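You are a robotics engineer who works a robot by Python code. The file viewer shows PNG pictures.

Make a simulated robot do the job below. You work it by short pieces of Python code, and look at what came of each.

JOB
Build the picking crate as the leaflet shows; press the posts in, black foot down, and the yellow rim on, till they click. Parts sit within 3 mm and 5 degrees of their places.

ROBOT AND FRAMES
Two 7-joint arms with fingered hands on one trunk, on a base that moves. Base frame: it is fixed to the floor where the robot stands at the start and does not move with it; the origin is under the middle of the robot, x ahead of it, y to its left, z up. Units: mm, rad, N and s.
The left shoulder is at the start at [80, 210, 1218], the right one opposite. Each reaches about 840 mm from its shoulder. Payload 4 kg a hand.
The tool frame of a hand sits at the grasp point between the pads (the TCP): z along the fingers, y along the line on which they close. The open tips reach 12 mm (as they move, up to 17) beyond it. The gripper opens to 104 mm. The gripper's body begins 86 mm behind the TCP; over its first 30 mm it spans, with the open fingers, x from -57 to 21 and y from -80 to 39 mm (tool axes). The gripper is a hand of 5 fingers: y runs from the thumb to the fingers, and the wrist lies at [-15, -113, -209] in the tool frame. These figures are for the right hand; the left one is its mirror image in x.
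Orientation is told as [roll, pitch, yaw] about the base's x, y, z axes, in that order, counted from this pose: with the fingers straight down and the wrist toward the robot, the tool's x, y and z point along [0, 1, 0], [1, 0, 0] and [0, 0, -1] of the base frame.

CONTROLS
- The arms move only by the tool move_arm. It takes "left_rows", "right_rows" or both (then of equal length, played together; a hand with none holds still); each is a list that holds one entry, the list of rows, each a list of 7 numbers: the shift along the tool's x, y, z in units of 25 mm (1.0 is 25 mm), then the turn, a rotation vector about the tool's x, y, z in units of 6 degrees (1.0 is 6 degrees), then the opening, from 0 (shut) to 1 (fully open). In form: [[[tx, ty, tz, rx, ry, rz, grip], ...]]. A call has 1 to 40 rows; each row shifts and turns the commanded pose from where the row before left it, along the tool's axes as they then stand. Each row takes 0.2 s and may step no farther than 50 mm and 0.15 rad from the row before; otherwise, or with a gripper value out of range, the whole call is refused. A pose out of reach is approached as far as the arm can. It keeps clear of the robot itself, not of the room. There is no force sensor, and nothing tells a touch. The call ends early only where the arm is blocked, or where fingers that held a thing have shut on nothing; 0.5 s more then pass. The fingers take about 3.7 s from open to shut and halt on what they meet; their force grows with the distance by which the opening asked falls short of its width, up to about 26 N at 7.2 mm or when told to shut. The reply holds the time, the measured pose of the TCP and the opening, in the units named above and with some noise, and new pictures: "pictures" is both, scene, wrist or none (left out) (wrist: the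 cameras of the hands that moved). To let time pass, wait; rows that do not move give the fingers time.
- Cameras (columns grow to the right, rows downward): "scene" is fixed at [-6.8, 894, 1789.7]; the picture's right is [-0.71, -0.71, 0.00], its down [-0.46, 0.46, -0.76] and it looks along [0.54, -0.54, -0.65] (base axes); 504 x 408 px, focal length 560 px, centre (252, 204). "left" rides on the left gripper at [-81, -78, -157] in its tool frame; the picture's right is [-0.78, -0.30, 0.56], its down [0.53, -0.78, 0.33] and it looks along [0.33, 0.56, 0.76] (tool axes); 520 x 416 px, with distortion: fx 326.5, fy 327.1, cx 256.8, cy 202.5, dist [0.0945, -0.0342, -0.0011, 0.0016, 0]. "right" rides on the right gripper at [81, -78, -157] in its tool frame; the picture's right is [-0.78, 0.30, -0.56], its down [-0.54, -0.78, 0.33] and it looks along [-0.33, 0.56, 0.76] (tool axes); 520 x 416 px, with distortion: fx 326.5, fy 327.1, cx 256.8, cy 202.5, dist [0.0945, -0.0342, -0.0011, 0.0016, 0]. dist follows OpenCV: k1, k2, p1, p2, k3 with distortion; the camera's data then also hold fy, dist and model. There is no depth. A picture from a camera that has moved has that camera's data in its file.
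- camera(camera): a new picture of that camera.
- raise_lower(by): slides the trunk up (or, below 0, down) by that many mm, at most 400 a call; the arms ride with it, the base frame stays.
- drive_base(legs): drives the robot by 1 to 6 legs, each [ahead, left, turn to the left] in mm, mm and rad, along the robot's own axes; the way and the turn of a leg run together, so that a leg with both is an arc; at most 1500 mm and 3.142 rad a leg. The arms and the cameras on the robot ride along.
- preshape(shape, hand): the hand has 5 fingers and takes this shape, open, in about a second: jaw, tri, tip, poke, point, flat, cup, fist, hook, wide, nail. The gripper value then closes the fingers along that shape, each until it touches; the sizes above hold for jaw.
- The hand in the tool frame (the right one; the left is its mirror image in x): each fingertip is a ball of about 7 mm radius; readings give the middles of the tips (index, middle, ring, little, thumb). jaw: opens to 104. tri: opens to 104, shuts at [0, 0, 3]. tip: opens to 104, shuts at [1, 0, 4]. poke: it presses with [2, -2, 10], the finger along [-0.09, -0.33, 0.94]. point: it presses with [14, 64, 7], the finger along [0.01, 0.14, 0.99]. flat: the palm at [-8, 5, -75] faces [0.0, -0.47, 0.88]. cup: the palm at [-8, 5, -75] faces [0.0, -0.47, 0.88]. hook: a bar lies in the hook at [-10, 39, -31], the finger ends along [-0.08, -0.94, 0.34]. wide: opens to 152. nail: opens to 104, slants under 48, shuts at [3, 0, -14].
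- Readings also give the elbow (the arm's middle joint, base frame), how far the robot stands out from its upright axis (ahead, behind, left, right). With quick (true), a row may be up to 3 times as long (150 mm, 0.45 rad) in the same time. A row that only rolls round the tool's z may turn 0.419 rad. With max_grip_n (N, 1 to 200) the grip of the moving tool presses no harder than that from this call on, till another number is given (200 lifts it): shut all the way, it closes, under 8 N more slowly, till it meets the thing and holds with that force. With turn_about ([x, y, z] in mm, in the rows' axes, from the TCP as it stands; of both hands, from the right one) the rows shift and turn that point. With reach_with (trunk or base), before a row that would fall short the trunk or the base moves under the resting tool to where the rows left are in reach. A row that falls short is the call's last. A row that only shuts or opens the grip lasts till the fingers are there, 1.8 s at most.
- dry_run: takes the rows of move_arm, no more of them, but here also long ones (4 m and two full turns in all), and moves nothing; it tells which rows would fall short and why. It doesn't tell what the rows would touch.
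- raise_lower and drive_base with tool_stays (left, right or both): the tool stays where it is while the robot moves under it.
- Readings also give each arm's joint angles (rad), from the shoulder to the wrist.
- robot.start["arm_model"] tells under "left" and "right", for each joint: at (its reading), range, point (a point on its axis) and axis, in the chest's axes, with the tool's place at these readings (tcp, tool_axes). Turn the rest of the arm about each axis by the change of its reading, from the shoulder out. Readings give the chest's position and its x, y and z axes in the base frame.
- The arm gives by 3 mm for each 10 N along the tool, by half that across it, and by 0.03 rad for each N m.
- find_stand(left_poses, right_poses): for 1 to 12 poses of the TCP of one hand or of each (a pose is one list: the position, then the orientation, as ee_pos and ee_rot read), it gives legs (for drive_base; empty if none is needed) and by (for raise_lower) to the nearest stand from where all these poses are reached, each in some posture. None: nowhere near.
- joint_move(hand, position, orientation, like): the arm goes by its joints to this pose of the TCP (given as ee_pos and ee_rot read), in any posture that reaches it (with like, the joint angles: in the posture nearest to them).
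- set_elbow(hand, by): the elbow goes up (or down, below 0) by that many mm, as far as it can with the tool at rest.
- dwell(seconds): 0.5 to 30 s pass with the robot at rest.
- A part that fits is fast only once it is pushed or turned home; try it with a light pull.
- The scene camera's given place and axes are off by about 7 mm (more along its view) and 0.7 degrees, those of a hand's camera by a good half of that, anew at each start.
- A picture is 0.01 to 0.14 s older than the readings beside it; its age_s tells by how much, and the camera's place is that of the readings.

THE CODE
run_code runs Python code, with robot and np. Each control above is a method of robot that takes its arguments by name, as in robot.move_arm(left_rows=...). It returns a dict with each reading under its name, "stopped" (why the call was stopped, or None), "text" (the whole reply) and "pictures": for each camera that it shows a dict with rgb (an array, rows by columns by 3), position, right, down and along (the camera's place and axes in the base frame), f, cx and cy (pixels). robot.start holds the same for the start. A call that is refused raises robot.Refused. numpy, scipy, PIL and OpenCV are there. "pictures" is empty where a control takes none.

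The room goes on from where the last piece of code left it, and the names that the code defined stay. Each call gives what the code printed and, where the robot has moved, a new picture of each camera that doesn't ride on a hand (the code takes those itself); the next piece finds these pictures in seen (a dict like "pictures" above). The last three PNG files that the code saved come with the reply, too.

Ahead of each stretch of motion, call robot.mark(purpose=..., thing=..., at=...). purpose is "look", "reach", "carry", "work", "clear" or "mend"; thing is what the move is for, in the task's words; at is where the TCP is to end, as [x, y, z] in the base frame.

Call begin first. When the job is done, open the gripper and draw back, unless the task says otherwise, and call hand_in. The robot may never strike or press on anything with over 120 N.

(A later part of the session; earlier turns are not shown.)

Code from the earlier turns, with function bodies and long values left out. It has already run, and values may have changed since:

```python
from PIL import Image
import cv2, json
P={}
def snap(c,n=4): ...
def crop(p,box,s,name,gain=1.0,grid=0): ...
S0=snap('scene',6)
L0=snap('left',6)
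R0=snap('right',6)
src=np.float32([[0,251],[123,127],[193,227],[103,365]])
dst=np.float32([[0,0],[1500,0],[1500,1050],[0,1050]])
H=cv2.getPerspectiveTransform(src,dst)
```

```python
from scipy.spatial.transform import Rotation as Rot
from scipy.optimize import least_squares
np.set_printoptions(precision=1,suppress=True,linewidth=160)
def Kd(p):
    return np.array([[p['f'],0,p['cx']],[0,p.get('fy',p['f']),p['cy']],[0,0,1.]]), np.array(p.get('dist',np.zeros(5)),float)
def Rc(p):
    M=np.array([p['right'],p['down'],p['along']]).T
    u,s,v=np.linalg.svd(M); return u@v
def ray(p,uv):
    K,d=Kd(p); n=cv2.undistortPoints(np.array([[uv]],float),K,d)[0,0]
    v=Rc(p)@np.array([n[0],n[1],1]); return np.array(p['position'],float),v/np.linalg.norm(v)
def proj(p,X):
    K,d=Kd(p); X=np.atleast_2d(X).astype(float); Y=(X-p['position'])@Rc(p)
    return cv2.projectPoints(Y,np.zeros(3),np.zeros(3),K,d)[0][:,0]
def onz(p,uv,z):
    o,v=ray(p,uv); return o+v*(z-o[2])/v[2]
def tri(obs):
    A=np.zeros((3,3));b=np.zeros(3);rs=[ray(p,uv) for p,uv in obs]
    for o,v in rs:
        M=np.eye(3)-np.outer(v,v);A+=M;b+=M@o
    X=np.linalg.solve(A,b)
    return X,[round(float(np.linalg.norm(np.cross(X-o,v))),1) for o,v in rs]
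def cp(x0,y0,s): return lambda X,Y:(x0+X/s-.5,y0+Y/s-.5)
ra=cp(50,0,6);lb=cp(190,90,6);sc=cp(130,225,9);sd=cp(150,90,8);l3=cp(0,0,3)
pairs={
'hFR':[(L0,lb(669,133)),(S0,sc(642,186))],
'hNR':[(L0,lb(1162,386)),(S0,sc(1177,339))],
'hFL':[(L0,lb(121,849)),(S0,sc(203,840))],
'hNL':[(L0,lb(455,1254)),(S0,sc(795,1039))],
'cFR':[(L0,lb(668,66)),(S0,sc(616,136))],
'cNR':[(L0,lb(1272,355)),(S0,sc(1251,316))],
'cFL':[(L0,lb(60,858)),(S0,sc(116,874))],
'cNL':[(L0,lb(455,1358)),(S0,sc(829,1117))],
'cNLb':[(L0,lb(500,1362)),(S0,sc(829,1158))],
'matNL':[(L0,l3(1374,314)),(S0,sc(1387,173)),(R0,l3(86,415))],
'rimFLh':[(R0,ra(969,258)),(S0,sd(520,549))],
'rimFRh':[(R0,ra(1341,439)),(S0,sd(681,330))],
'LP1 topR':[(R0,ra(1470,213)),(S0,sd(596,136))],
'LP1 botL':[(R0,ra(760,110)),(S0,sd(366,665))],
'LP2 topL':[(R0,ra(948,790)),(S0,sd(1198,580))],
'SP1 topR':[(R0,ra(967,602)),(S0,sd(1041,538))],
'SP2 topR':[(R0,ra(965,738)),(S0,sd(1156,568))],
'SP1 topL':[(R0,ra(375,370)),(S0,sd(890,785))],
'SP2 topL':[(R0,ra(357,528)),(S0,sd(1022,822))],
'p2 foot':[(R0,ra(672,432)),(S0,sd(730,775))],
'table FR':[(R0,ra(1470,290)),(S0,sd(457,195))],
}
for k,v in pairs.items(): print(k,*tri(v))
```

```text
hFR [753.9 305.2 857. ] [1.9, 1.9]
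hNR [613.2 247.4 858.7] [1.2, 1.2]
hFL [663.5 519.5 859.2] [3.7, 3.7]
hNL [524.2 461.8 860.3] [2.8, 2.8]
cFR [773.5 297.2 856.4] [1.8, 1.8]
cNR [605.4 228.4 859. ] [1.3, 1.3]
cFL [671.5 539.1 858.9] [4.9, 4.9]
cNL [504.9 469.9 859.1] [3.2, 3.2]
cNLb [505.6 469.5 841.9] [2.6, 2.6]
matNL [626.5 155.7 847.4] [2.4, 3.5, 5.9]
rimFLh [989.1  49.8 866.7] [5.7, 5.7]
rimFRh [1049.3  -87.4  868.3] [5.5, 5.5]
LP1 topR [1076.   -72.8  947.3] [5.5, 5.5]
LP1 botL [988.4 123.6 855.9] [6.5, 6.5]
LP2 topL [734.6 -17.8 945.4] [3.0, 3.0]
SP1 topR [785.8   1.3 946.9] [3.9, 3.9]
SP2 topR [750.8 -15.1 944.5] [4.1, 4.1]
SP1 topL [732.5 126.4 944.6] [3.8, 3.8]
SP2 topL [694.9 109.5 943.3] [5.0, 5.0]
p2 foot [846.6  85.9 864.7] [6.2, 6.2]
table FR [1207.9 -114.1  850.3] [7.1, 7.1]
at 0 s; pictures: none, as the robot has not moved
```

```python
crop(L0,(270,0,520,115),6,'a.png',1.6,20)
crop(S0,(165,135,255,230),16,'b.png',1.6,10)
a=crop(R0,(255,135,385,235),6,'c.png',1.6,20);b=crop(R0,(185,316,315,416),6,'c.png',1.6,20)
c=crop(L0,(135,135,265,235),6,'c.png',1.6,20);d=crop(L0,(205,316,335,416),6,'c.png',1.6,20)
Image.fromarray(np.vstack([np.hstack([a,b]),np.hstack([c,d])])).save('c.png')
R00=np.array([[0,1,0],[1,0,0],[0,0,-1.]]).T
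def rpy2R(r): return Rot.from_euler('xyz',r).as_matrix()@R00
def R2rpy(R): return Rot.from_matrix(R@R00.T).as_euler('xyz')
st=robot.start
for h,p in(('left',L0),('right',R0)):
    T=np.array(st[h+'_ee_pos'])+np.array(st[h+'_fingertips'])@rpy2R(st[h+'_ee_rot']).T
    print(h,proj(p,T),proj(S0,T))
```

```text
left [[242.5 182.7]
 [225.1 195.4]
 [204.5 206.5]
 [168.4 212.4]
 [299.7 372.3]] [[259.7 230.8]
 [253.2 235.2]
 [246.7 238.3]
 [241.4 235.4]
 [305.1 264.2]]
right [[268.7 182.6]
 [287.1 196. ]
 [308.8 207.4]
 [343.5 211.6]
 [211.8 373.3]] [[375.1 113.1]
 [379.4 110.4]
 [384.4 105.9]
 [390.1  96.1]
 [424.  132.5]]
at 0 s; pictures: a.png, b.png, c.png
```

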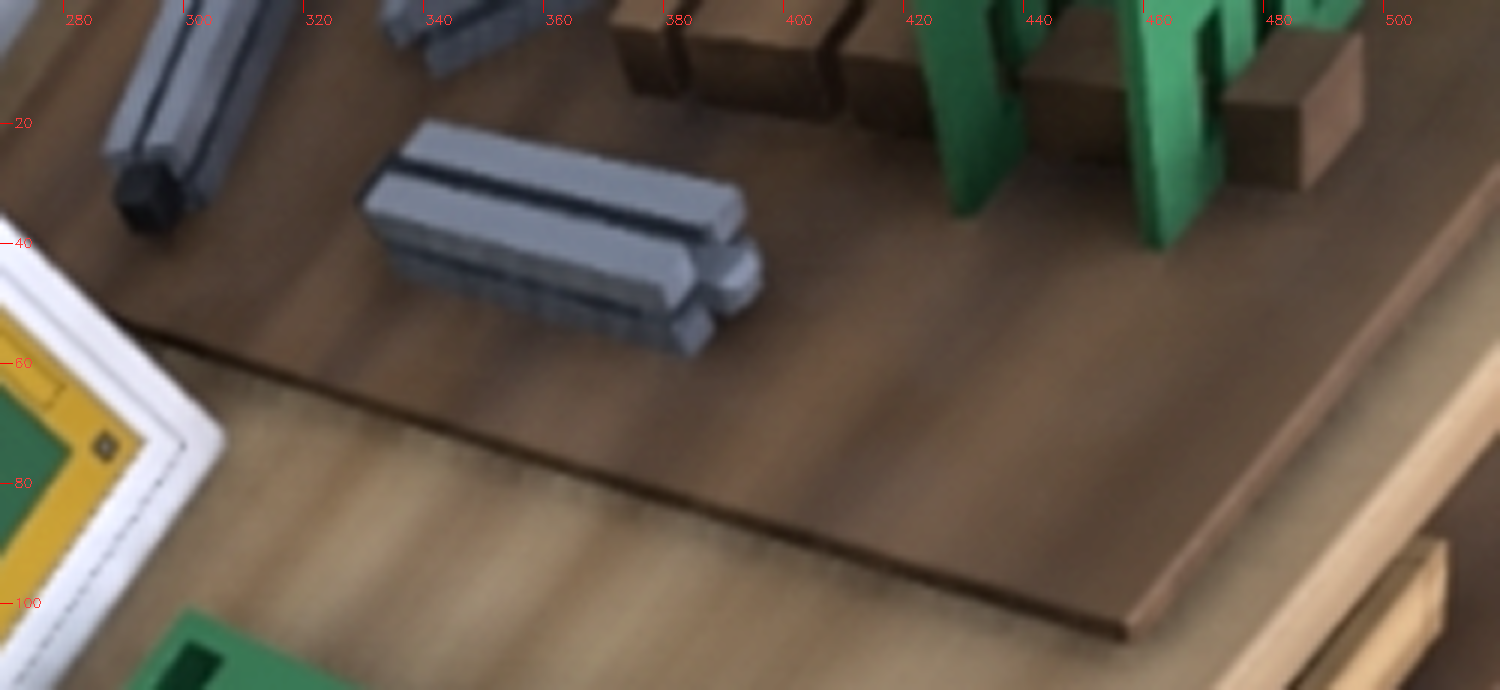

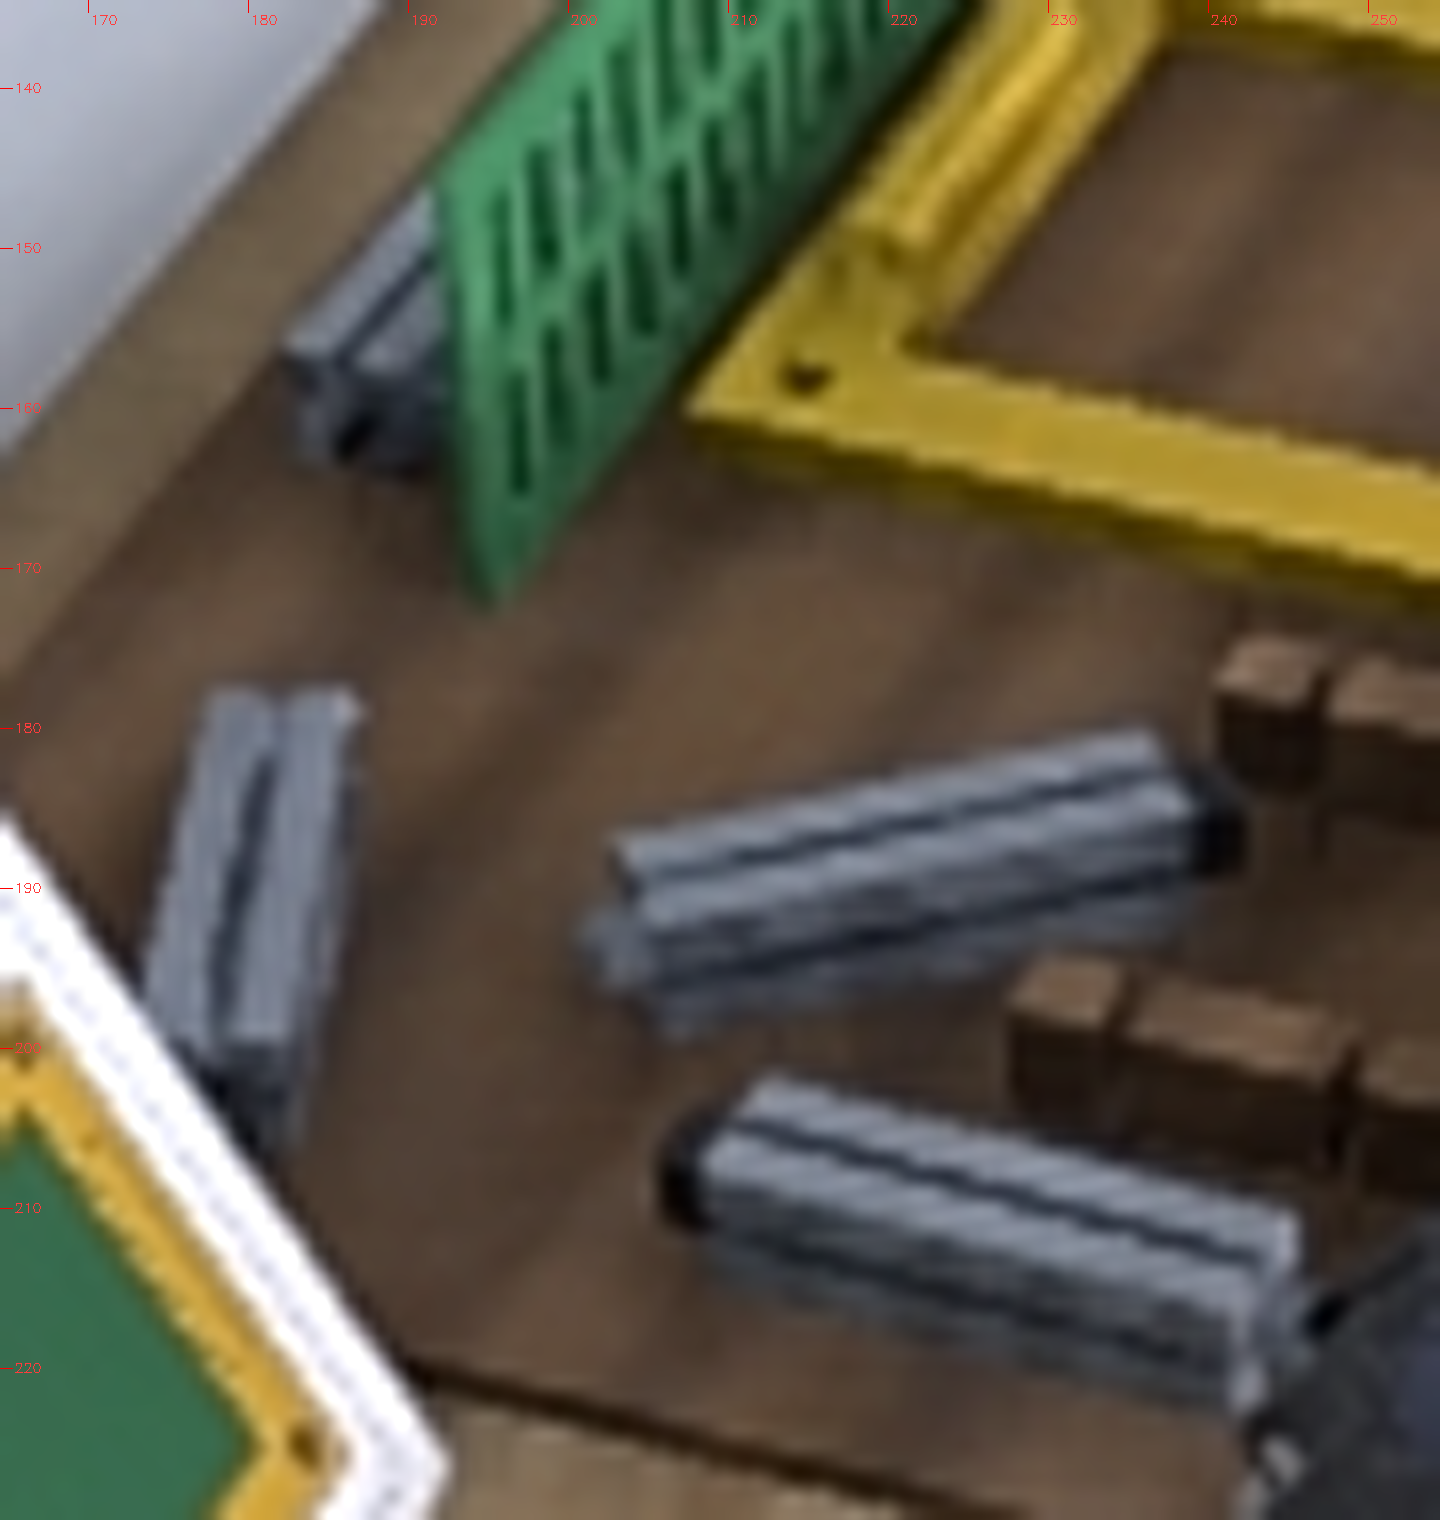

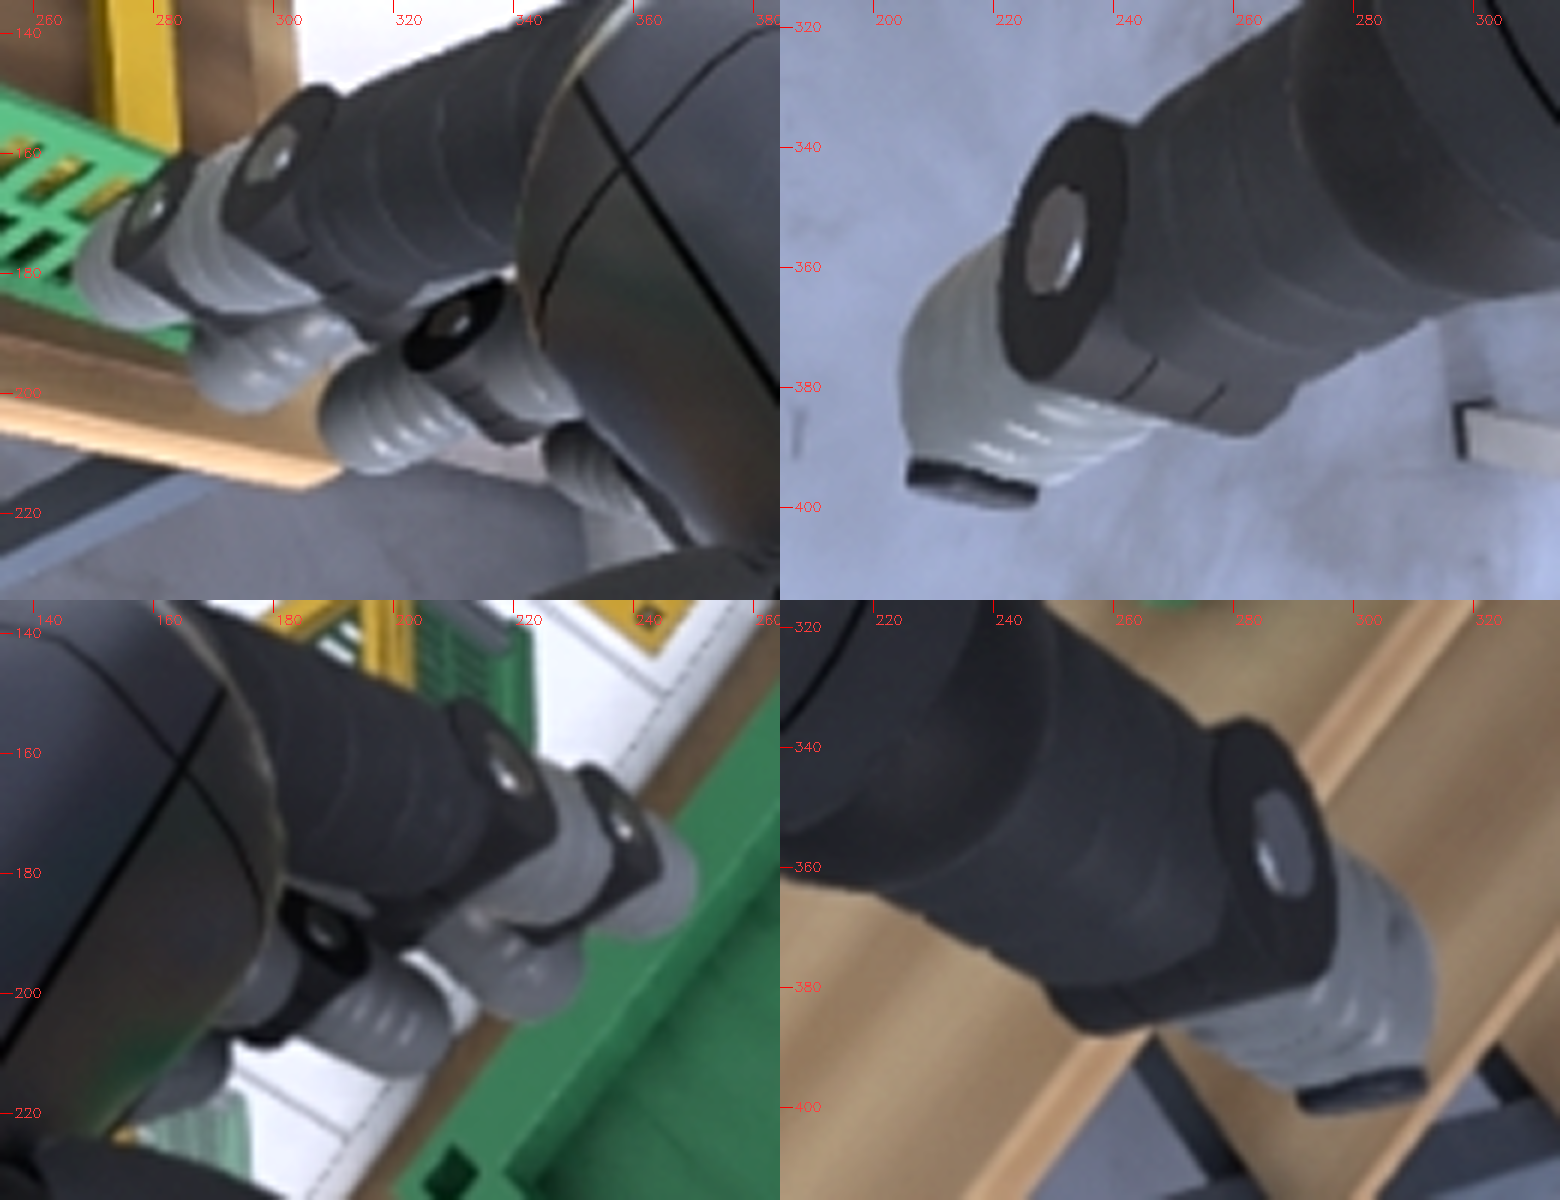

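```python
la=cp(270,0,6);sb=cp(165,135,16)
S0['cam']='scene';L0['cam']='left';R0['cam']='right'
CAL={c:np.zeros(6) for c in('scene','left','right')}
def cal(p,c=None):
    c=CAL[p['cam']] if c is None else c
    R=Rc(p);q=dict(p);q['position']=np.array(p['position'])+R@c[:3]
    R2=R@Rot.from_rotvec(c[3:]).as_matrix();q['right'],q['down'],q['along']=R2.T;return q
# nominal camera in tool frame
HE={}
for h,p in(('left',L0),('right',R0)):
    R=rpy2R(st[h+'_ee_rot']);HE[h]=(R.T@(p['position']-np.array(st[h+'_ee_pos'])),R.T@Rc(p));print(HE[h][0],np.round(HE[h][1].T*1000))
def Rz(a): return Rot.from_euler('z',a).as_matrix()
par=dict(zt=841,zb=859,zm=847,bx=638,by=383,ba=.39,hu=76,hv=116,ou=90,ov=130,pw=13,pl=50,
 p1x=810,p1y=195,p1a=.39,p2x=890,p2y=130,p2a=-2.2,p3x=950,p3y=230,p3a=2.4)
def bpt(q,u,v,z): return np.array([q['bx'],q['by'],0])+Rz(q['ba'])@np.array([u,v,z])
def ppt(q,i,l,s,t): # l:+1 foot end, s:+1 left of foot dir, t:1 top
    return np.array([q[f'p{i}x'],q[f'p{i}y'],q['zm']+2*q['pw']*t])+Rz(q[f'p{i}a'])@np.array([l*q['pl'],s*q['pw'],0])
OB=[]
for k,(a,b) in dict(FR=(1,-1),NR=(-1,-1),FL=(1,1),NL=(-1,1)).items():
    for p,uv in pairs['h'+k]: OB.append((p,uv,lambda q,a=a,b=b:bpt(q,a*q['hu'],b*q['hv'],q['zb']),.25))
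    for p,uv in pairs['c'+k]: OB.append((p,uv,lambda q,a=a,b=b:bpt(q,a*q['ou'],b*q['ov'],q['zb']),.5))
for p,uv in pairs['cNLb']: OB.append((p,uv,lambda q:bpt(q,-q['ou'],q['ov'],q['zt']),.7))
def po(p,uv,*a): OB.append((p,uv,lambda q:ppt(q,*a),.6))
po(L0,la(430,120),1,1,-1,1);po(L0,la(362,207),1,1,1,1);po(L0,la(740,187),1,-1,-1,1);po(L0,la(662,283),1,-1,1,1);po(L0,la(692,358),1,-1,1,0)
po(R0,ra(189,72),1,1,1,1);po(R0,ra(300,123),1,1,-1,1);po(R0,ra(121,375),1,-1,1,1);po(R0,ra(243,408),1,-1,-1,1);po(R0,ra(113,430),1,-1,1,0);po(R0,ra(228,472),1,-1,-1,0)
po(S0,sb(770,1072),1,1,-1,1);po(S0,sb(698,1165),1,1,1,1);po(S0,sb(1300,1212),1,-1,-1,1);po(S0,sb(1235,1312),1,-1,1,1);po(S0,sb(1245,1410),1,-1,1,0)
po(R0,ra(432,73),2,-1,-1,1);po(R0,ra(507,77),2,-1,1,1);po(R0,ra(628,383),2,1,-1,1);po(R0,ra(706,372),2,1,1,1)
po(S0,sb(610,838),2,-1,1,1);po(S0,sb(660,925),2,-1,-1,1);po(S0,sb(1148,728),2,1,1,1);po(S0,sb(1197,812),2,1,-1,1);po(S0,sb(675,1037),2,-1,-1,0);po(L0,la(433,77),2,-1,-1,0)
po(S0,sb(208,690),3,-1,-1,1);po(S0,sb(348,690),3,-1,1,1);po(S0,sb(288,1038),3,1,1,1)
po(L0,la(103,153),3,1,-1,1);po(L0,la(175,143),3,1,1,1);po(L0,la(203,207),3,1,1,0)
for k in ['matNL','rimFLh','rimFRh','LP1 topR','LP1 botL','LP2 topL','SP1 topR','SP2 topR','SP1 topL','SP2 topL','table FR']:
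    X=tri(pairs[k])[0];par[k+'x']=X[0];par[k+'y']=X[1]
    zk='zp' if 'top' in k else 'zr' if 'rim' in k else 'zt' if 'table' in k else 'zm'
    par.setdefault(zk,X[2])
    for p,uv in pairs[k]: OB.append((p,uv,lambda q,k=k,zk=zk:np.array([q[k+'x'],q[k+'y'],q[zk]]),.3 if 'rim' in k else .8))
TIP={'right':[(276.6,179.5),(295.5,193.6),(317.3,203.8),None,(220,378.5)],'left':[(240.8,180.8),(221.8,194.6),(200,204),None,(298,379.5)]}
for h,p in(('left',L0),('right',R0)):
    T=np.array(st[h+'_ee_pos'])+np.array(st[h+'_fingertips'])@rpy2R(st[h+'_ee_rot']).T
    for t,uv in zip(T,TIP[h]):
        if uv: OB.append((p,uv,lambda q,t=t:t,2.5))
keys=list(par)
def res(x):
    q=dict(zip(keys,x[18:]));C=dict(scene=x[:6],left=x[6:12],right=x[12:18])
    cs={id(p):cal(p,C[p['cam']]) for p in(S0,L0,R0)}
    r=[(proj(cs[id(p)],f(q))[0]-uv)/s for p,uv,f,s in OB]
    return np.concatenate(r+[x[:6]/[5,5,8,.008,.008,.008],x[6:12]/([2.5]*3+[.005]*3),x[12:18]/([2.5]*3+[.005]*3)])
o=least_squares(res,np.r_[np.zeros(18),[par[k] for k in keys]],x_scale='jac',loss='soft_l1')
par=dict(zip(keys,o.x[18:]));CAL=dict(scene=o.x[:6],left=o.x[6:12],right=o.x[12:18])
for c in CAL: print(c,CAL[c][:3],np.degrees(CAL[c][3:]))
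print({k:round(float(v),3) for k,v in par.items()}); print(res(o.x))
```

```text
[ -80.5  -78.2 -156.5] [[-775. -296.  558.]
 [ 535. -777.  331.]
 [ 335.  555.  761.]]
[  80.   -77.5 -156.9] [[-775.  296. -558.]
 [-535. -778.  331.]
 [-336.  555.  761.]]
scene [ 0.2 -2.5  1.7] [-0.1 -0.2  0.5]
left [0.7 0.6 5.9] [ 0.1  0.1 -0.7]
right [-4.  -0.1  5.6] [-0.4 -0.2 -0. ]
{'zt': 837.203, 'zb': 854.916, 'zm': 847.914, 'bx': 643.851, 'by': 384.231, 'ba': 0.396, 'hu': 75.69, 'hv': 116.043, 'ou': 90.353, 'ov': 130.652, 'pw': 12.019, 'pl': 45.765, 'p1x': 795.131, 'p1y': 185.485, 'p1a': 0.393, 'p2x': 873.547, 'p2y': 133.587, 'p2a': -2.053, 'p3x': 943.934, 'p3y': 215.567, 'p3a': 2.33, 'matNLx': 627.219, 'matNLy': 156.473, 'rimFLhx': 993.444, 'rimFLhy': 48.654, 'zr': 858.588, 'rimFRhx': 1054.849, 'rimFRhy': -89.942, 'LP1 topRx': 1080.414, 'LP1 topRy': -75.125, 'zp': 939.149, 'LP1 botLx': 993.356, 'LP1 botLy': 122.722, 'LP2 topLx': 735.873, 'LP2 topLy': -17.473, 'SP1 topRx': 788.891, 'SP1 topRy': 0.884, 'SP2 topRx': 752.018, 'SP2 topRy': -14.768, 'SP1 topLx': 734.248, 'SP1 topLy': 126.488, 'SP2 topLx': 696.722, 'SP2 topLy': 109.741, 'table FRx': 1218.886, 'table FRy': -119.089}
[ 0.   0.1  0.3 -0.2 -0.1  0.   0.3 -0.1 -0.5 -0.2 -0.4 -0.2  0.5  0.5 -0.2 -0.1 -0.  -0.2 -0.4 -0.   0.9  0.6 -0.3 -1.3  0.4  0.   0.3  0.9 -0.3 -0.1 -0.1
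 -0.9 -0.6  0.5  0.5  0.4 -0.6 -0.3  0.4 -0.6 -0.1  0.2  0.3  0.6 -0.4  0.6 -0.  -0.1 -0.6 -0.1  1.3 -3.   0.3  0.6  0.2  0.1 -0.   0.1  0.   0.2  0.7  0.1
  0.   0.1  0.5 -0.4 -0.2  1.4 -0.7  2.   0.2 -0.8  0.9  0.8 -1.  -0.2  0.7 -0.2 -0.8 -0.2  0.3  0.1 -0.6  0.2 -1.4 -0.   0.1 -0.2 -0.1  0.1  0.2  0.2 -0.2
  0.4 -0.5  0.1 -0.6 -0.6  2.3  0.1 -0.1 -0.7  0.7 -1.4 -0.9 -0.1  0.  -0.   0.   0.1  0.1 -0.1  0.1  0.1 -0.  -0.2  0.3 -0.1 -0.1  0.2 -0.2 -0.2  0.2 -0.2
  0.3  0.7  0.2  0.1 -0.3  0.5 -0.  -0.   0.1 -0.1  0.1 -0.2  0.2  0.4 -0.2  0.3 -0.4 -0.8 -0.2  0.4 -0.4 -0.3  0.   0.2  0.4 -0.1  0.6  0.6 -0.3 -0.4 -0.2
  0.1 -0.3 -0.  -0.1  0.6 -0.  -0.7  0.  -0.5  0.2 -0.2 -0.4  1.1  0.3  0.3  2.3  0.2  0.3 -2.4 -1.6 -0.   2.2 -1.5 -0.6 -0.1]
at 0 s; pictures: none, as the robot has not moved
```

```python
OB=[ob for ob in OB if ob[1] not in [(220,378.5),(298,379.5)]]
o=least_squares(res,o.x,x_scale='jac',loss='soft_l1')
par=dict(zip(keys,o.x[18:]));CAL=dict(scene=o.x[:6],left=o.x[6:12],right=o.x[12:18])
for c in CAL: print(c,CAL[c][:3],np.degrees(CAL[c][3:]))
print({k:round(float(v),3) for k,v in par.items()})
TO=np.array([644.,384,0]);TA=0.395;TR=Rz(TA)
def T(X): return (np.asarray(X,float)-TO)@TR
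def W(X): return np.asarray(X,float)@TR.T+TO
for k in ['p1','p2','p3','matNL','rimFLh','rimFRh','LP1 topR','LP1 botL','LP2 topL','SP1 topR','SP2 topR','SP1 topL','SP2 topL','table FR']:
    print(k,T([par[k+'x'],par[k+'y'],0])[:2], np.degrees(par[k+'a']-TA) if k+'a' in par else '')
s,l,r_=cal(S0),cal(L0),cal(R0);zm=par['zm'];zt=par['zt']
print('p4',T(onz(s,sb(283,350),zm+24)),T(onz(s,sb(430,190),zm+24)),T(onz(s,sb(335,365),zm+24)),T(onz(s,sb(440,250),zm+24)))
print('p4 via R',T(onz(r_,ra(885,90),zm+12)),T(onz(r_,ra(1125,215),zm+12)))
print('LP1 topL',T(onz(s,sb(432,187),par['zp'])),'LP2 topR',T(onz(s,sd(1430,256),par['zp'])))
print('rim',T(onz(s,sd(1265,448),par['zr'])),T(onz(s,sd(463,566),par['zr'])),T(onz(s,sd(660,303),par['zr'])))
print('leaf BR',T(tri([(s,sb(450,1470)),(l,la(228,440))])[0]),'BL',T(onz(s,l3(310,1096),zt)),'back',T(onz(s,l3(68,1015),zt)))
print('table NR',T(onz(s,sd(1528,405),zt)),T(onz(s,l3(668,1222),zt)),T(onz(s,l3(0,1180),zt)),T(onz(s,l3(0,1082),zt)))
for nm,a,b in [('rack1 far',sb(1060,955),ra(487,297)),('rack1 far',sb(1008,1000),ra(425,276)),('rack2 far',sb(1255,635),ra(818,437)),('rack2',sb(1213,680),ra(765,420))]:
    print(nm,T(tri([(s,a),(r_,b)])[0]))
print('rack near',T(tri([(l,la(1303,110)),(r_,ra(358,788))])[0]))
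def onv(p,uv,ax,val):
    o,d=ray(p,uv);o=T(o);d=d@TR;return o+d*(val-o[ax])/d[ax]
```

```text
scene [ 1.7 -3.6  4.7] [-0.1 -0.1  0.5]
left [1.1 1.1 2. ] [ 0.   0.1 -0.7]
right [-4.6  0.2  1.2] [-0.5 -0.1 -0.1]
{'zt': 842.12, 'zb': 859.702, 'zm': 853.157, 'bx': 639.63, 'by': 382.396, 'ba': 0.396, 'hu': 75.223, 'hv': 115.375, 'ou': 89.794, 'ov': 129.894, 'pw': 11.932, 'pl': 45.437, 'p1x': 789.485, 'p1y': 184.942, 'p1a': 0.393, 'p2x': 867.376, 'p2y': 133.355, 'p2a': -2.052, 'p3x': 937.234, 'p3y': 214.806, 'p3a': 2.33, 'matNLx': 622.747, 'matNLy': 156.206, 'rimFLhx': 986.401, 'rimFLhy': 48.817, 'zr': 863.778, 'rimFRhx': 1047.486, 'rimFRhy': -89.014, 'LP1 topRx': 1072.595, 'LP1 topRy': -74.043, 'zp': 944.055, 'LP1 botLx': 986.263, 'LP1 botLy': 122.378, 'LP2 topLx': 730.624, 'LP2 topLy': -16.492, 'SP1 topRx': 783.253, 'SP1 topRy': 1.714, 'SP2 topRx': 746.655, 'SP2 topRy': -13.816, 'SP1 topLx': 728.958, 'SP1 topLy': 126.548, 'SP2 topLx': 691.715, 'SP2 topLy': 109.961, 'table FRx': 1210.854, 'table FRy': -118.341}
p1 [  57.7 -239.7] -0.13693526350418744
p2 [ 109.7 -317.3] -140.206334271949
p3 [ 205.5 -269. ] 110.85635333451057
matNL [-107.3 -202.1] 
rimFLh [ 187.1 -441.1] 
rimFRh [ 190.4 -591.9] 
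LP1 topR [ 219.3 -587.7] 
LP1 botL [ 215.2 -373.2] 
LP2 topL [ -74.2 -403. ] 
SP1 topR [ -18.6 -406.4] 
SP2 topR [ -58.3 -406.7] 
SP1 topL [ -20.7 -270.3] 
SP2 topL [ -61.4 -271.3] 
table FR [ 329.9 -681.8] 
p4 [ 266.5 -398.9  877.2] [ 264.8 -452.5  877.2] [ 255.9 -398.2  877.2] [ 254.7 -436.4  877.2]
p4 via R [ 236.5 -409.4  865.2] [ 239.7 -499.2  865.2]
LP1 topL [ 215.9 -367.8  944.1] LP2 topR [ -87.7 -619.   944.1]
rim [ -38.5 -597.8  863.8] [ 201.5 -424.6  863.8] [ 205.4 -606.4  863.8]
leaf BR [ 124.8 -177.7  846.8] BL [111.1 240.6 842.1] back [300.8 247.8 842.1]
table NR [-113.3 -692.   842.1] [-142.6  234.8  842.1] [257.3 364.6 842.1] [307.  307.6 842.1]
rack1 far [  74.8 -299.   875.7]
rack1 far [  76.7 -285.1  874.2]
rack2 far [  78.6 -389.9  874.5]
rack2 [  79.4 -375.4  873.4]
rack near [ -78.9 -286.8  876.2]
at 0 s; pictures: none, as the robot has not moved
```

```python
print('white leg',T(onz(s,l3(1360,725),0)),T(onz(r_,l3(897,1165),0)),T(onz(r_,l3(1085,1138),0)),'bin',T(onz(s,l3(1180,575),0)),'table leg',T(onz(r_,l3(497,815),0)),T(onz(l,l3(1135,1183),0)),T(onz(s,l3(948,958),0)))
print('wall corner',T(onz(s,l3(905,378),90)))
AM=robot.start['arm_model']
def fk(h,q,full=False):
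    m=AM[h];R=np.eye(3);t=np.zeros(3);pts=[]
    for i in range(7):
        p=np.array(m['point'][i]);a=np.array(m['axis'][i]);a=a/np.linalg.norm(a)
        pts.append(R@p+t)
        Ri=Rot.from_rotvec(a*(q[i]-m['at'][i])).as_matrix()
        t=t+R@(p-Ri@p);R=R@Ri
    P_=R@np.array(m['tcp'])+t;A=R@np.array(m['tool_axes']).T
    return (P_,A,pts) if full else (P_,A)
def ik(h,P_,A,q0,w=.5):
    lo,hi=np.array(AM[h]['range']).T
    q0=np.clip(q0,lo+1e-3,hi-1e-3)
    def f(q):
        p,a=fk(h,q);return np.r_[p-P_,200*Rot.from_matrix(a@A.T).as_rotvec(),w*(q-q0),1.0*((2*q-lo-hi)/(hi-lo))**5]
    o=least_squares(f,q0,bounds=(lo,hi),max_nfev=60);return o.x,np.linalg.norm(o.fun[:6])
Z=np.array([0,0,1.])
def dv(deg): return np.array([np.cos(np.radians(deg)),np.sin(np.radians(deg)),0])
def pickR(h,fdeg,a):   # bench axes; foot on little finger side
    f=dv(fdeg);a=np.radians(a);z=-Z*np.cos(a)+f*np.sin(a);x=-f*np.cos(a)-Z*np.sin(a)
    if h=='left':x=-x
    return np.array([x,np.cross(z,x),z]).T
def placeR(h,zdeg,a):
    f=dv(zdeg);a=np.radians(a);z=f*np.cos(a)-Z*np.sin(a);x=Z*np.cos(a)+f*np.sin(a)
    if h=='left':x=-x
    return np.array([x,np.cross(z,x),z]).T
def downR(ydeg): y=dv(ydeg);return np.array([np.cross(y,-Z),y,-Z]).T
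a=12
POS={'R p1':('right',[36,-240,866],pickR('right',0,a)),'R p2':('right',[127,-303,866],pickR('right',-140,a)),'R p4':('right',[253,-422,866],pickR('right',-91,a)),
'L p3':('left',[213,-290,866],pickR('left',111,a)),'L LP1':('left',[217,-470,928],downR(0)),
'R FR':('right',[71,-115,930],placeR('right',90,a)),'R NR':('right',[-79,-115,930],placeR('right',90,a)),'R NL':('right',[-79,115,930],placeR('right',90,a)),'R FL':('right',[71,115,930],placeR('right',90,a)),
'L FL':('left',[71,115,930],placeR('left',0,a)),'L FL2':('left',[71,115,930],placeR('left',-90,a)),'L NL':('left',[-79,115,930],placeR('left',0,a)),
'R SP2':('right',[-60,-338,928],downR(0)),'R SP2 up':('right',[-60,-338,1040],downR(0)),'R SPR':('right',[-4,-115,1050],downR(90)),'R SPL':('right',[-4,115,1050],downR(90)),'R LP2':('right',[-80,-511,928],downR(0)),'R LPN':('right',[-79,0,1050],downR(0)),'L LPF':('left',[71,0,1050],downR(0))}
def test(c,hd,zc):
    Rb=Rz(np.radians(hd))
    for k,(h,p,A) in POS.items():
        q,e=ik(h,(np.array(p)-[c[0],c[1],zc])@Rb,Rb.T@A,np.array(AM[h]['at']))
        pts=fk(h,q,1)[2]
        print(k.ljust(9),q,round(e,1),'reach',round(np.linalg.norm(pts[5]-pts[1])),'elbow',Rb@pts[3]+[c[0],c[1],zc])
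test((-440,-300),0,1250)
def pose6(p,A): return list(W(p))+list(R2rpy(TR@A))
r=robot.find_stand(left_poses=[pose6(*POS[k][1:]) for k in['L p3','L LP1','L FL']],right_poses=[pose6(*POS[k][1:]) for k in['R p1','R p2','R p4','R FR','R NL']]);print(r['text'])
r=robot.find_stand(right_poses=[pose6([330,-422,866],downR(0))],left_poses=[pose6([330,0,866],downR(0))]);print(r['text'])
```

```text
white leg [ -548.7 -1330.8    -0. ] [ -558.1 -1329.8     0. ] [ -550.6 -1747.3     0. ] bin [ -222.9 -1591.8     0. ] table leg [ -97.7 -674.6    0. ] [-126.5  326.8    0. ] [ -97.9 -675.5    0. ]
wall corner [  361.1 -1870.9    90. ]
R p1      [-0.9  0.6  0.7  1.4  0.3 -1.5 -1.4] 0.0 reach 439 elbow [-277.7 -394.7  986.5]
R p2      [-0.8  1.   0.6  0.5 -1.1 -1.5  1.3] 0.0 reach 568 elbow [-192.7 -331.9 1079.5]
R p4      [-0.5  0.9  0.6  0.7 -0.7 -0.9  0.1] 0.0 reach 547 elbow [-160.1 -400.1 1058.4]
L p3      [-0.3  1.1 -0.8  0.4  0.  -1.3  1.1] 0.0 reach 577 elbow [-112.6 -166.1 1101.9]
L LP1     [-0.6  1.4 -0.7  0.   0.2 -0.9  0.9] 2.1 reach 599 elbow [-123.6 -257.  1175.1]
R FR      [-1.3  0.8  1.7  1.2  0.7 -0.9 -0.4] 0.0 reach 473 elbow [-328.2 -292.3 1047.3]
R NR      [-1.  -0.1  0.2  1.6  0.5 -0.1  1. ] 0.0 reach 387 elbow [-390.1 -549.2  952.9]
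R NL      [-1.5  0.7  0.8  0.8  0.2  0.1  0.8] 0.0 reach 538 elbow [-369.  -330.6 1010. ]
R FL      [-0.9  1.1  1.9  0.   1.2 -0.3 -1.7] 3.0 reach 599 elbow [-220.  -285.2 1113.5]
L FL      [ 1.7 -0.3 -1.   1.6  0.4 -0.1  0.8] 0.0 reach 381 elbow [-361.7 -197.6  969.2]
L FL2     [ 0.9  1.   0.1  0.   1.2 -1.7 -0.7] 0.4 reach 599 elbow [-207.5  103.5 1083.1]
L NL      [ 1.3 -0.6 -0.2  1.9  1.6 -0.5 -0.3] 0.0 reach 316 elbow [-408.  -268.5 1011.6]
R SP2     [-1.1  0.1  0.4  2.1 -0.4 -1.6  0.5] 0.0 reach 272 elbow [-362.  -493.4  949.9]
R SP2 up  [-1.5  0.7  1.   2.2 -0.9 -1.7 -0.1] 0.0 reach 247 elbow [-366.7 -315.8 1021.9]
R SPR     [-1.1  1.1  0.8  1.2 -0.2 -1.8 -1.1] 0.0 reach 469 elbow [-248.8 -269.4 1113.4]
R SPL     [-1.   1.6  0.9  0.  -0.5 -1.  -0.8] 24.1 reach 599 elbow [-204.1 -256.9 1235.6]
R LP2     [-0.5 -0.2  0.5  2.3  0.1 -1.5  0. ] 0.0 reach 204 elbow [-435.6 -541.1  959.6]
R LPN     [-1.4  1.2  0.3  0.9 -0.9 -1.7  0.9] 0.0 reach 525 elbow [-316.3 -247.4 1114.3]
L LPF     [ 0.9  0.9 -0.8  1.8  0.7 -1.7  0.2] 0.0 reach 338 elbow [-242.2   96.7 1049.9]
legs: None
by: None
legs: None
by: None
at 0 s; pictures: scene
```

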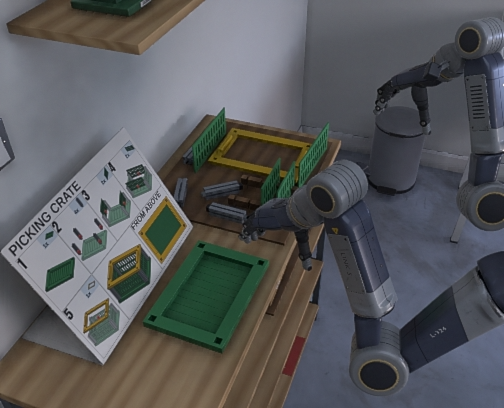

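```python
def endpose(legs,x=0,y=0,th=0):
    for a_,l_,t in legs:
        n=200
        for i in range(n):
            tm=th+t/n/2
            x+=(a_*np.cos(tm)-l_*np.sin(tm))/n;y+=(a_*np.sin(tm)+l_*np.cos(tm))/n;th+=t/n
    return T([x,y,0])[:2],round(np.degrees(th-TA),1)
def fs(items):
    kw={}
    for h,p,A in items: kw.setdefault(h+'_poses',[]).append([float(v) for v in pose6(p,A)])
    r=robot.find_stand(**kw); return r['legs'],r['by'],(endpose(r['legs']) if r['legs'] is not None else None)
for k in ['R p1','R p2','R p4','L p3','L LP1']: print(k,fs([POS[k]]))
for u in (100,200,250,300,350): print(u,fs([('right',[u,-422,950],downR(0))]))
print(fs([POS[k] for k in ['R p1','R p2','R p4','L p3']]))
```

```text
R p1 ([[300.0, 75.0, 0.0]], 0.0, (array([-436.4, -152.8]), np.float64(-22.6)))
R p2 ([[225.0, 225.0, 0.0], [0.0, 0.0, 0.262]], -100.0, (array([-447.9,   14.5]), np.float64(-7.6)))
R p4 ([[300.0, 75.0, 0.0], [0.0, 0.0, 0.524]], -100.0, (array([-436.4, -152.8]), np.float64(7.4)))
L p3 ([[375.0, -75.0, 0.0]], 0.0, (array([-424.9, -320.1]), np.float64(-22.6)))
L LP1 ([[375.0, -150.0, 0.0]], 0.0, (array([-453.8, -389.4]), np.float64(-22.6)))
100 ([[300.0, 0.0, 0.0]], 0.0, (array([-465.3, -222.1]), np.float64(-22.6)))
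200 ([[300.0, 75.0, 0.0], [0.0, 0.0, 0.262]], 0.0, (array([-436.4, -152.8]), np.float64(-7.6)))
250 ([[300.0, 75.0, 0.0], [0.0, 0.0, 0.524]], 0.0, (array([-436.4, -152.8]), np.float64(7.4)))
300 ([[300.0, 0.0, 0.0], [0.0, 0.0, 1.047]], 0.0, (array([-465.3, -222.1]), np.float64(37.4)))
350 ([[375.0, -75.0, 0.0], [0.0, 0.0, 1.047]], 0.0, (array([-424.9, -320.1]), np.float64(37.4)))
([[375.0, -75.0, 0.0], [0.0, 0.0, 0.262]], -100.0, (array([-424.9, -320.1]), np.float64(-7.6)))
at 0 s; pictures: scene
```

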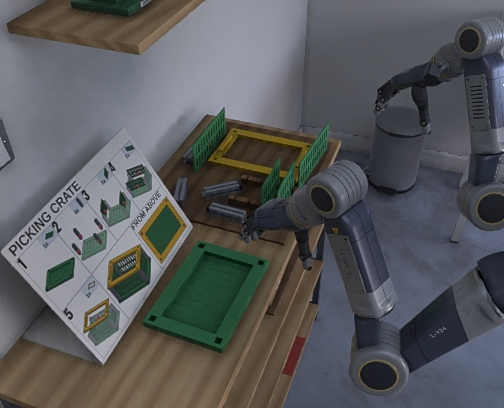

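```python
c0=onv(s,l3(22,75),0,320);print('shelf',c0,T(onz(s,l3(417,132),c0[2])),T(onz(s,l3(575,0),c0[2])))
# leaflet top: on the plane through its side
print('leaf top',onv(s,l3(368,380),1,-172),onv(s,l3(2,752),1,247))
def tiltY(A,deg): return A@Rot.from_euler('y',deg,degrees=True).as_matrix()
def tiltX(A,deg): return A@Rot.from_euler('x',deg,degrees=True).as_matrix()
POS['L LP1']=('left',[217,-475,928],tiltY(downR(0),-15))
POS['R SPL']=('right',[-4,115,1050],tiltY(downR(90),-10))
test((-430,-300),0,1219)
```

```text
shelf [ 320.    28.4 1415.5] [  75.5   13.1 1415.5] [  83.2 -184.  1415.5]
leaf top [ 277.6 -172.  1107.8] [ 257.8  247.  1110.1]
R p1      [-0.9  0.6  0.6  1.5  0.3 -1.6 -1.4] 0.0 reach 419 elbow [-266.4 -394.7  955.9]
R p2      [-0.8  1.   0.7  0.7 -1.2 -1.6  1.2] 0.0 reach 551 elbow [-197.8 -318.6 1048.6]
R p4      [-0.5  0.9  0.6  0.9 -0.7 -1.   0. ] 0.0 reach 528 elbow [-156.7 -391.3 1025.7]
L p3      [-0.3  1.1 -0.8  0.6  0.  -1.4  1.1] 0.0 reach 560 elbow [-102.4 -152.7 1065.2]
L LP1     [-0.4  1.2 -0.6  0.6  0.2 -1.   0.9] 0.0 reach 562 elbow [-105.2 -194.2 1083.8]
R FR      [-1.4  0.9  1.7  1.3  0.7 -1.  -0.3] 0.0 reach 447 elbow [-332.8 -282.3 1025.7]
R NR      [-0.9 -0.1  0.   1.7  0.2 -0.2  1.3] 0.0 reach 359 elbow [-384.4 -551.2  922.6]
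R NL      [-1.7  0.7  1.   0.9  0.1 -0.   0.8] 0.0 reach 519 elbow [-386.  -320.8  989. ]
R FL      [-1.1  1.1  1.6  0.4  1.1 -0.3 -1.2] 0.0 reach 583 elbow [-258.8 -260.5 1083.3]
L FL      [ 1.6 -0.3 -1.   1.8  0.  -0.2  1.1] 0.0 reach 351 elbow [-361.3 -197.3  938.2]
L FL2     [ 1.   0.9 -0.1  0.4  1.4 -1.8 -0.4] 0.0 reach 580 elbow [-225.2   91.6 1018.5]
L NL      [ 1.3 -0.6 -0.2  2.   1.4 -0.5 -0.1] 0.0 reach 285 elbow [-406.3 -273.   985.7]
R SP2     [-1.2  0.2  0.5  2.1 -0.5 -1.7  0.4] 0.0 reach 253 elbow [-346.6 -470.3  921.2]
R SP2 up  [-1.5  0.9  1.   2.2 -1.1 -1.7 -0.2] 0.0 reach 242 elbow [-364.1 -279.1 1028.8]
R SPR     [-1.1  1.2  0.9  1.3 -0.3 -1.9 -1.1] 0.0 reach 463 elbow [-246.6 -254.2 1106.1]
R SPL     [-1.   1.6  0.8  0.  -0.6 -1.  -0.7] 7.3 reach 599 elbow [-207.2 -248.7 1219.8]
R LP2     [-0.5 -0.1  0.6  2.4  0.1 -1.7  0. ] 0.0 reach 180 elbow [-404.7 -529.8  923.3]
R LPN     [-1.4  1.2  0.4  0.9 -1.  -1.7  0.9] 0.0 reach 524 elbow [-324.8 -235.5 1103.5]
L LPF     [ 1.   1.  -0.9  1.8  0.8 -1.7  0.3] 0.0 reach 331 elbow [-231.4  128.3 1054.7]
at 0 s; pictures: none, as the robot has not moved
```

```python
ST=dict(robot.start);LOG=[]
def upd(r,show=True):
    for k,v in r.items():
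        if k not in('pictures',): ST[k]=v
    if show:
        print('t',r.get('time_s'),'stopped',r['stopped'])
        for h in('left','right'):
            p,A=pose(h);print(h,'T',p,'gap',ST[h+'_finger_gap'],'q',np.round(ST[h+'_joint angles'],2).tolist(),'elbow',T(ST[h+'_elbow']))
    return r
def pose(h): return T(ST[h+'_ee_pos']),TR.T@rpy2R(ST[h+'_ee_rot'])
def mark(purpose,thing,at): robot.mark(purpose=purpose,thing=thing,at=[round(float(v),1) for v in W(at)])
th=TA-np.radians(8);d=W([-432,-230,0])-[-0.5,0,0]
leg=Rz(-th/2)@d/(np.sin(th/2)/(th/2));print(leg,th)
mark('reach','first post',[50,-346,1158])
r=upd(robot.drive_base(legs=[[float(leg[0]),float(leg[1]),float(th)]]));print(r['text'])
PICS=[S0,L0,R0]
def shot(c,n=4):
    ps=[robot.camera(camera=c)['pictures'][c] for i in range(n)]
    p=dict(ps[-1]);p['rgb']=np.clip(np.mean([q['rgb'].astype(float) for q in ps],0)+.5,0,255).astype(np.uint8)
    for k in('position','right','down','along'): p[k]=np.mean([q[k] for q in ps],0)
    p['sd']=np.std([q['position'] for q in ps],0)
    p['cam']=c;p['st']={k:v for k,v in ST.items() if k not in('pictures','text')};p['id']=len(PICS);PICS.append(p);return p
S1,L1,R1=shot('scene'),shot('left'),shot('right');print(L1['sd'],R1['sd'])
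crop(L1,(0,0,520,416),3,'a.png',1.4,20);crop(R1,(0,0,520,416),3,'b.png',1.4,20);crop(S1,(0,0,504,408),3,'c.png',1.3,20);
```

```text
[333.2 -37.2   0. ] 0.2553736598404537
t 2.6 stopped None
left T [  72.6   47.8 1075.4] gap 103.7 q [0.79, 0.87, -0.35, 1.9, 0.61, -2.02, 0.0] elbow [-158.6  107.4 1009.7]
right T [  39.7 -345.9 1160.2] gap 103.7 q [-0.86, 1.23, 0.48, 1.73, -0.88, -2.02, -0.22] elbow [-185.4 -258.6 1102.3]
time_s: 2.6
left_ee_pos: [692.6, 456.1, 1075.4]
left_ee_rot: [-0.002, 0.0, 0.257]
left_finger_gap: 103.7
left_shape: jaw
left_fingertips: [[-5.6, 58.7, 2.9], [10.8, 59.4, 3.7], [27.7, 59.6, 0.5], [43.4, 57.1, -19.2], [0.1, -58.7, 2.4]]
left_joint angles: [0.792, 0.874, -0.354, 1.899, 0.614, -2.018, 0.003]
left_elbow: [456.3, 422.1, 1009.7]
right_ee_pos: [813.8, 80.0, 1160.2]
right_ee_rot: [0.0, 0.001, 0.255]
right_finger_gap: 103.7
right_shape: jaw
right_fingertips: [[6.3, 58.7, 3.4], [-10.9, 59.3, 4.1], [-27.9, 58.9, -0.3], [-42.4, 57.3, -19.4], [0.3, -59.0, 2.0]]
right_joint angles: [-0.855, 1.234, 0.485, 1.726, -0.876, -2.018, -0.216]
right_elbow: [572.4, 74.0, 1102.3]
trunk travel left (down, up): [-593.0, 247.0]
robot x, y, heading: [329.7, 2.6, 0.257]
stands out: [564.0, 270.0, 439.0, 300.0]
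chest position: [327.2, 5.2, 1218.3]
chest axes: [[0.9673, 0.2535, -0.0007], [-0.2535, 0.9673, -0.0012], [0.0003, 0.0014, 1.0]]
[0. 0. 0.] [0. 0. 0.]
at 3 s; pictures: scene, a.png, b.png, c.png
```

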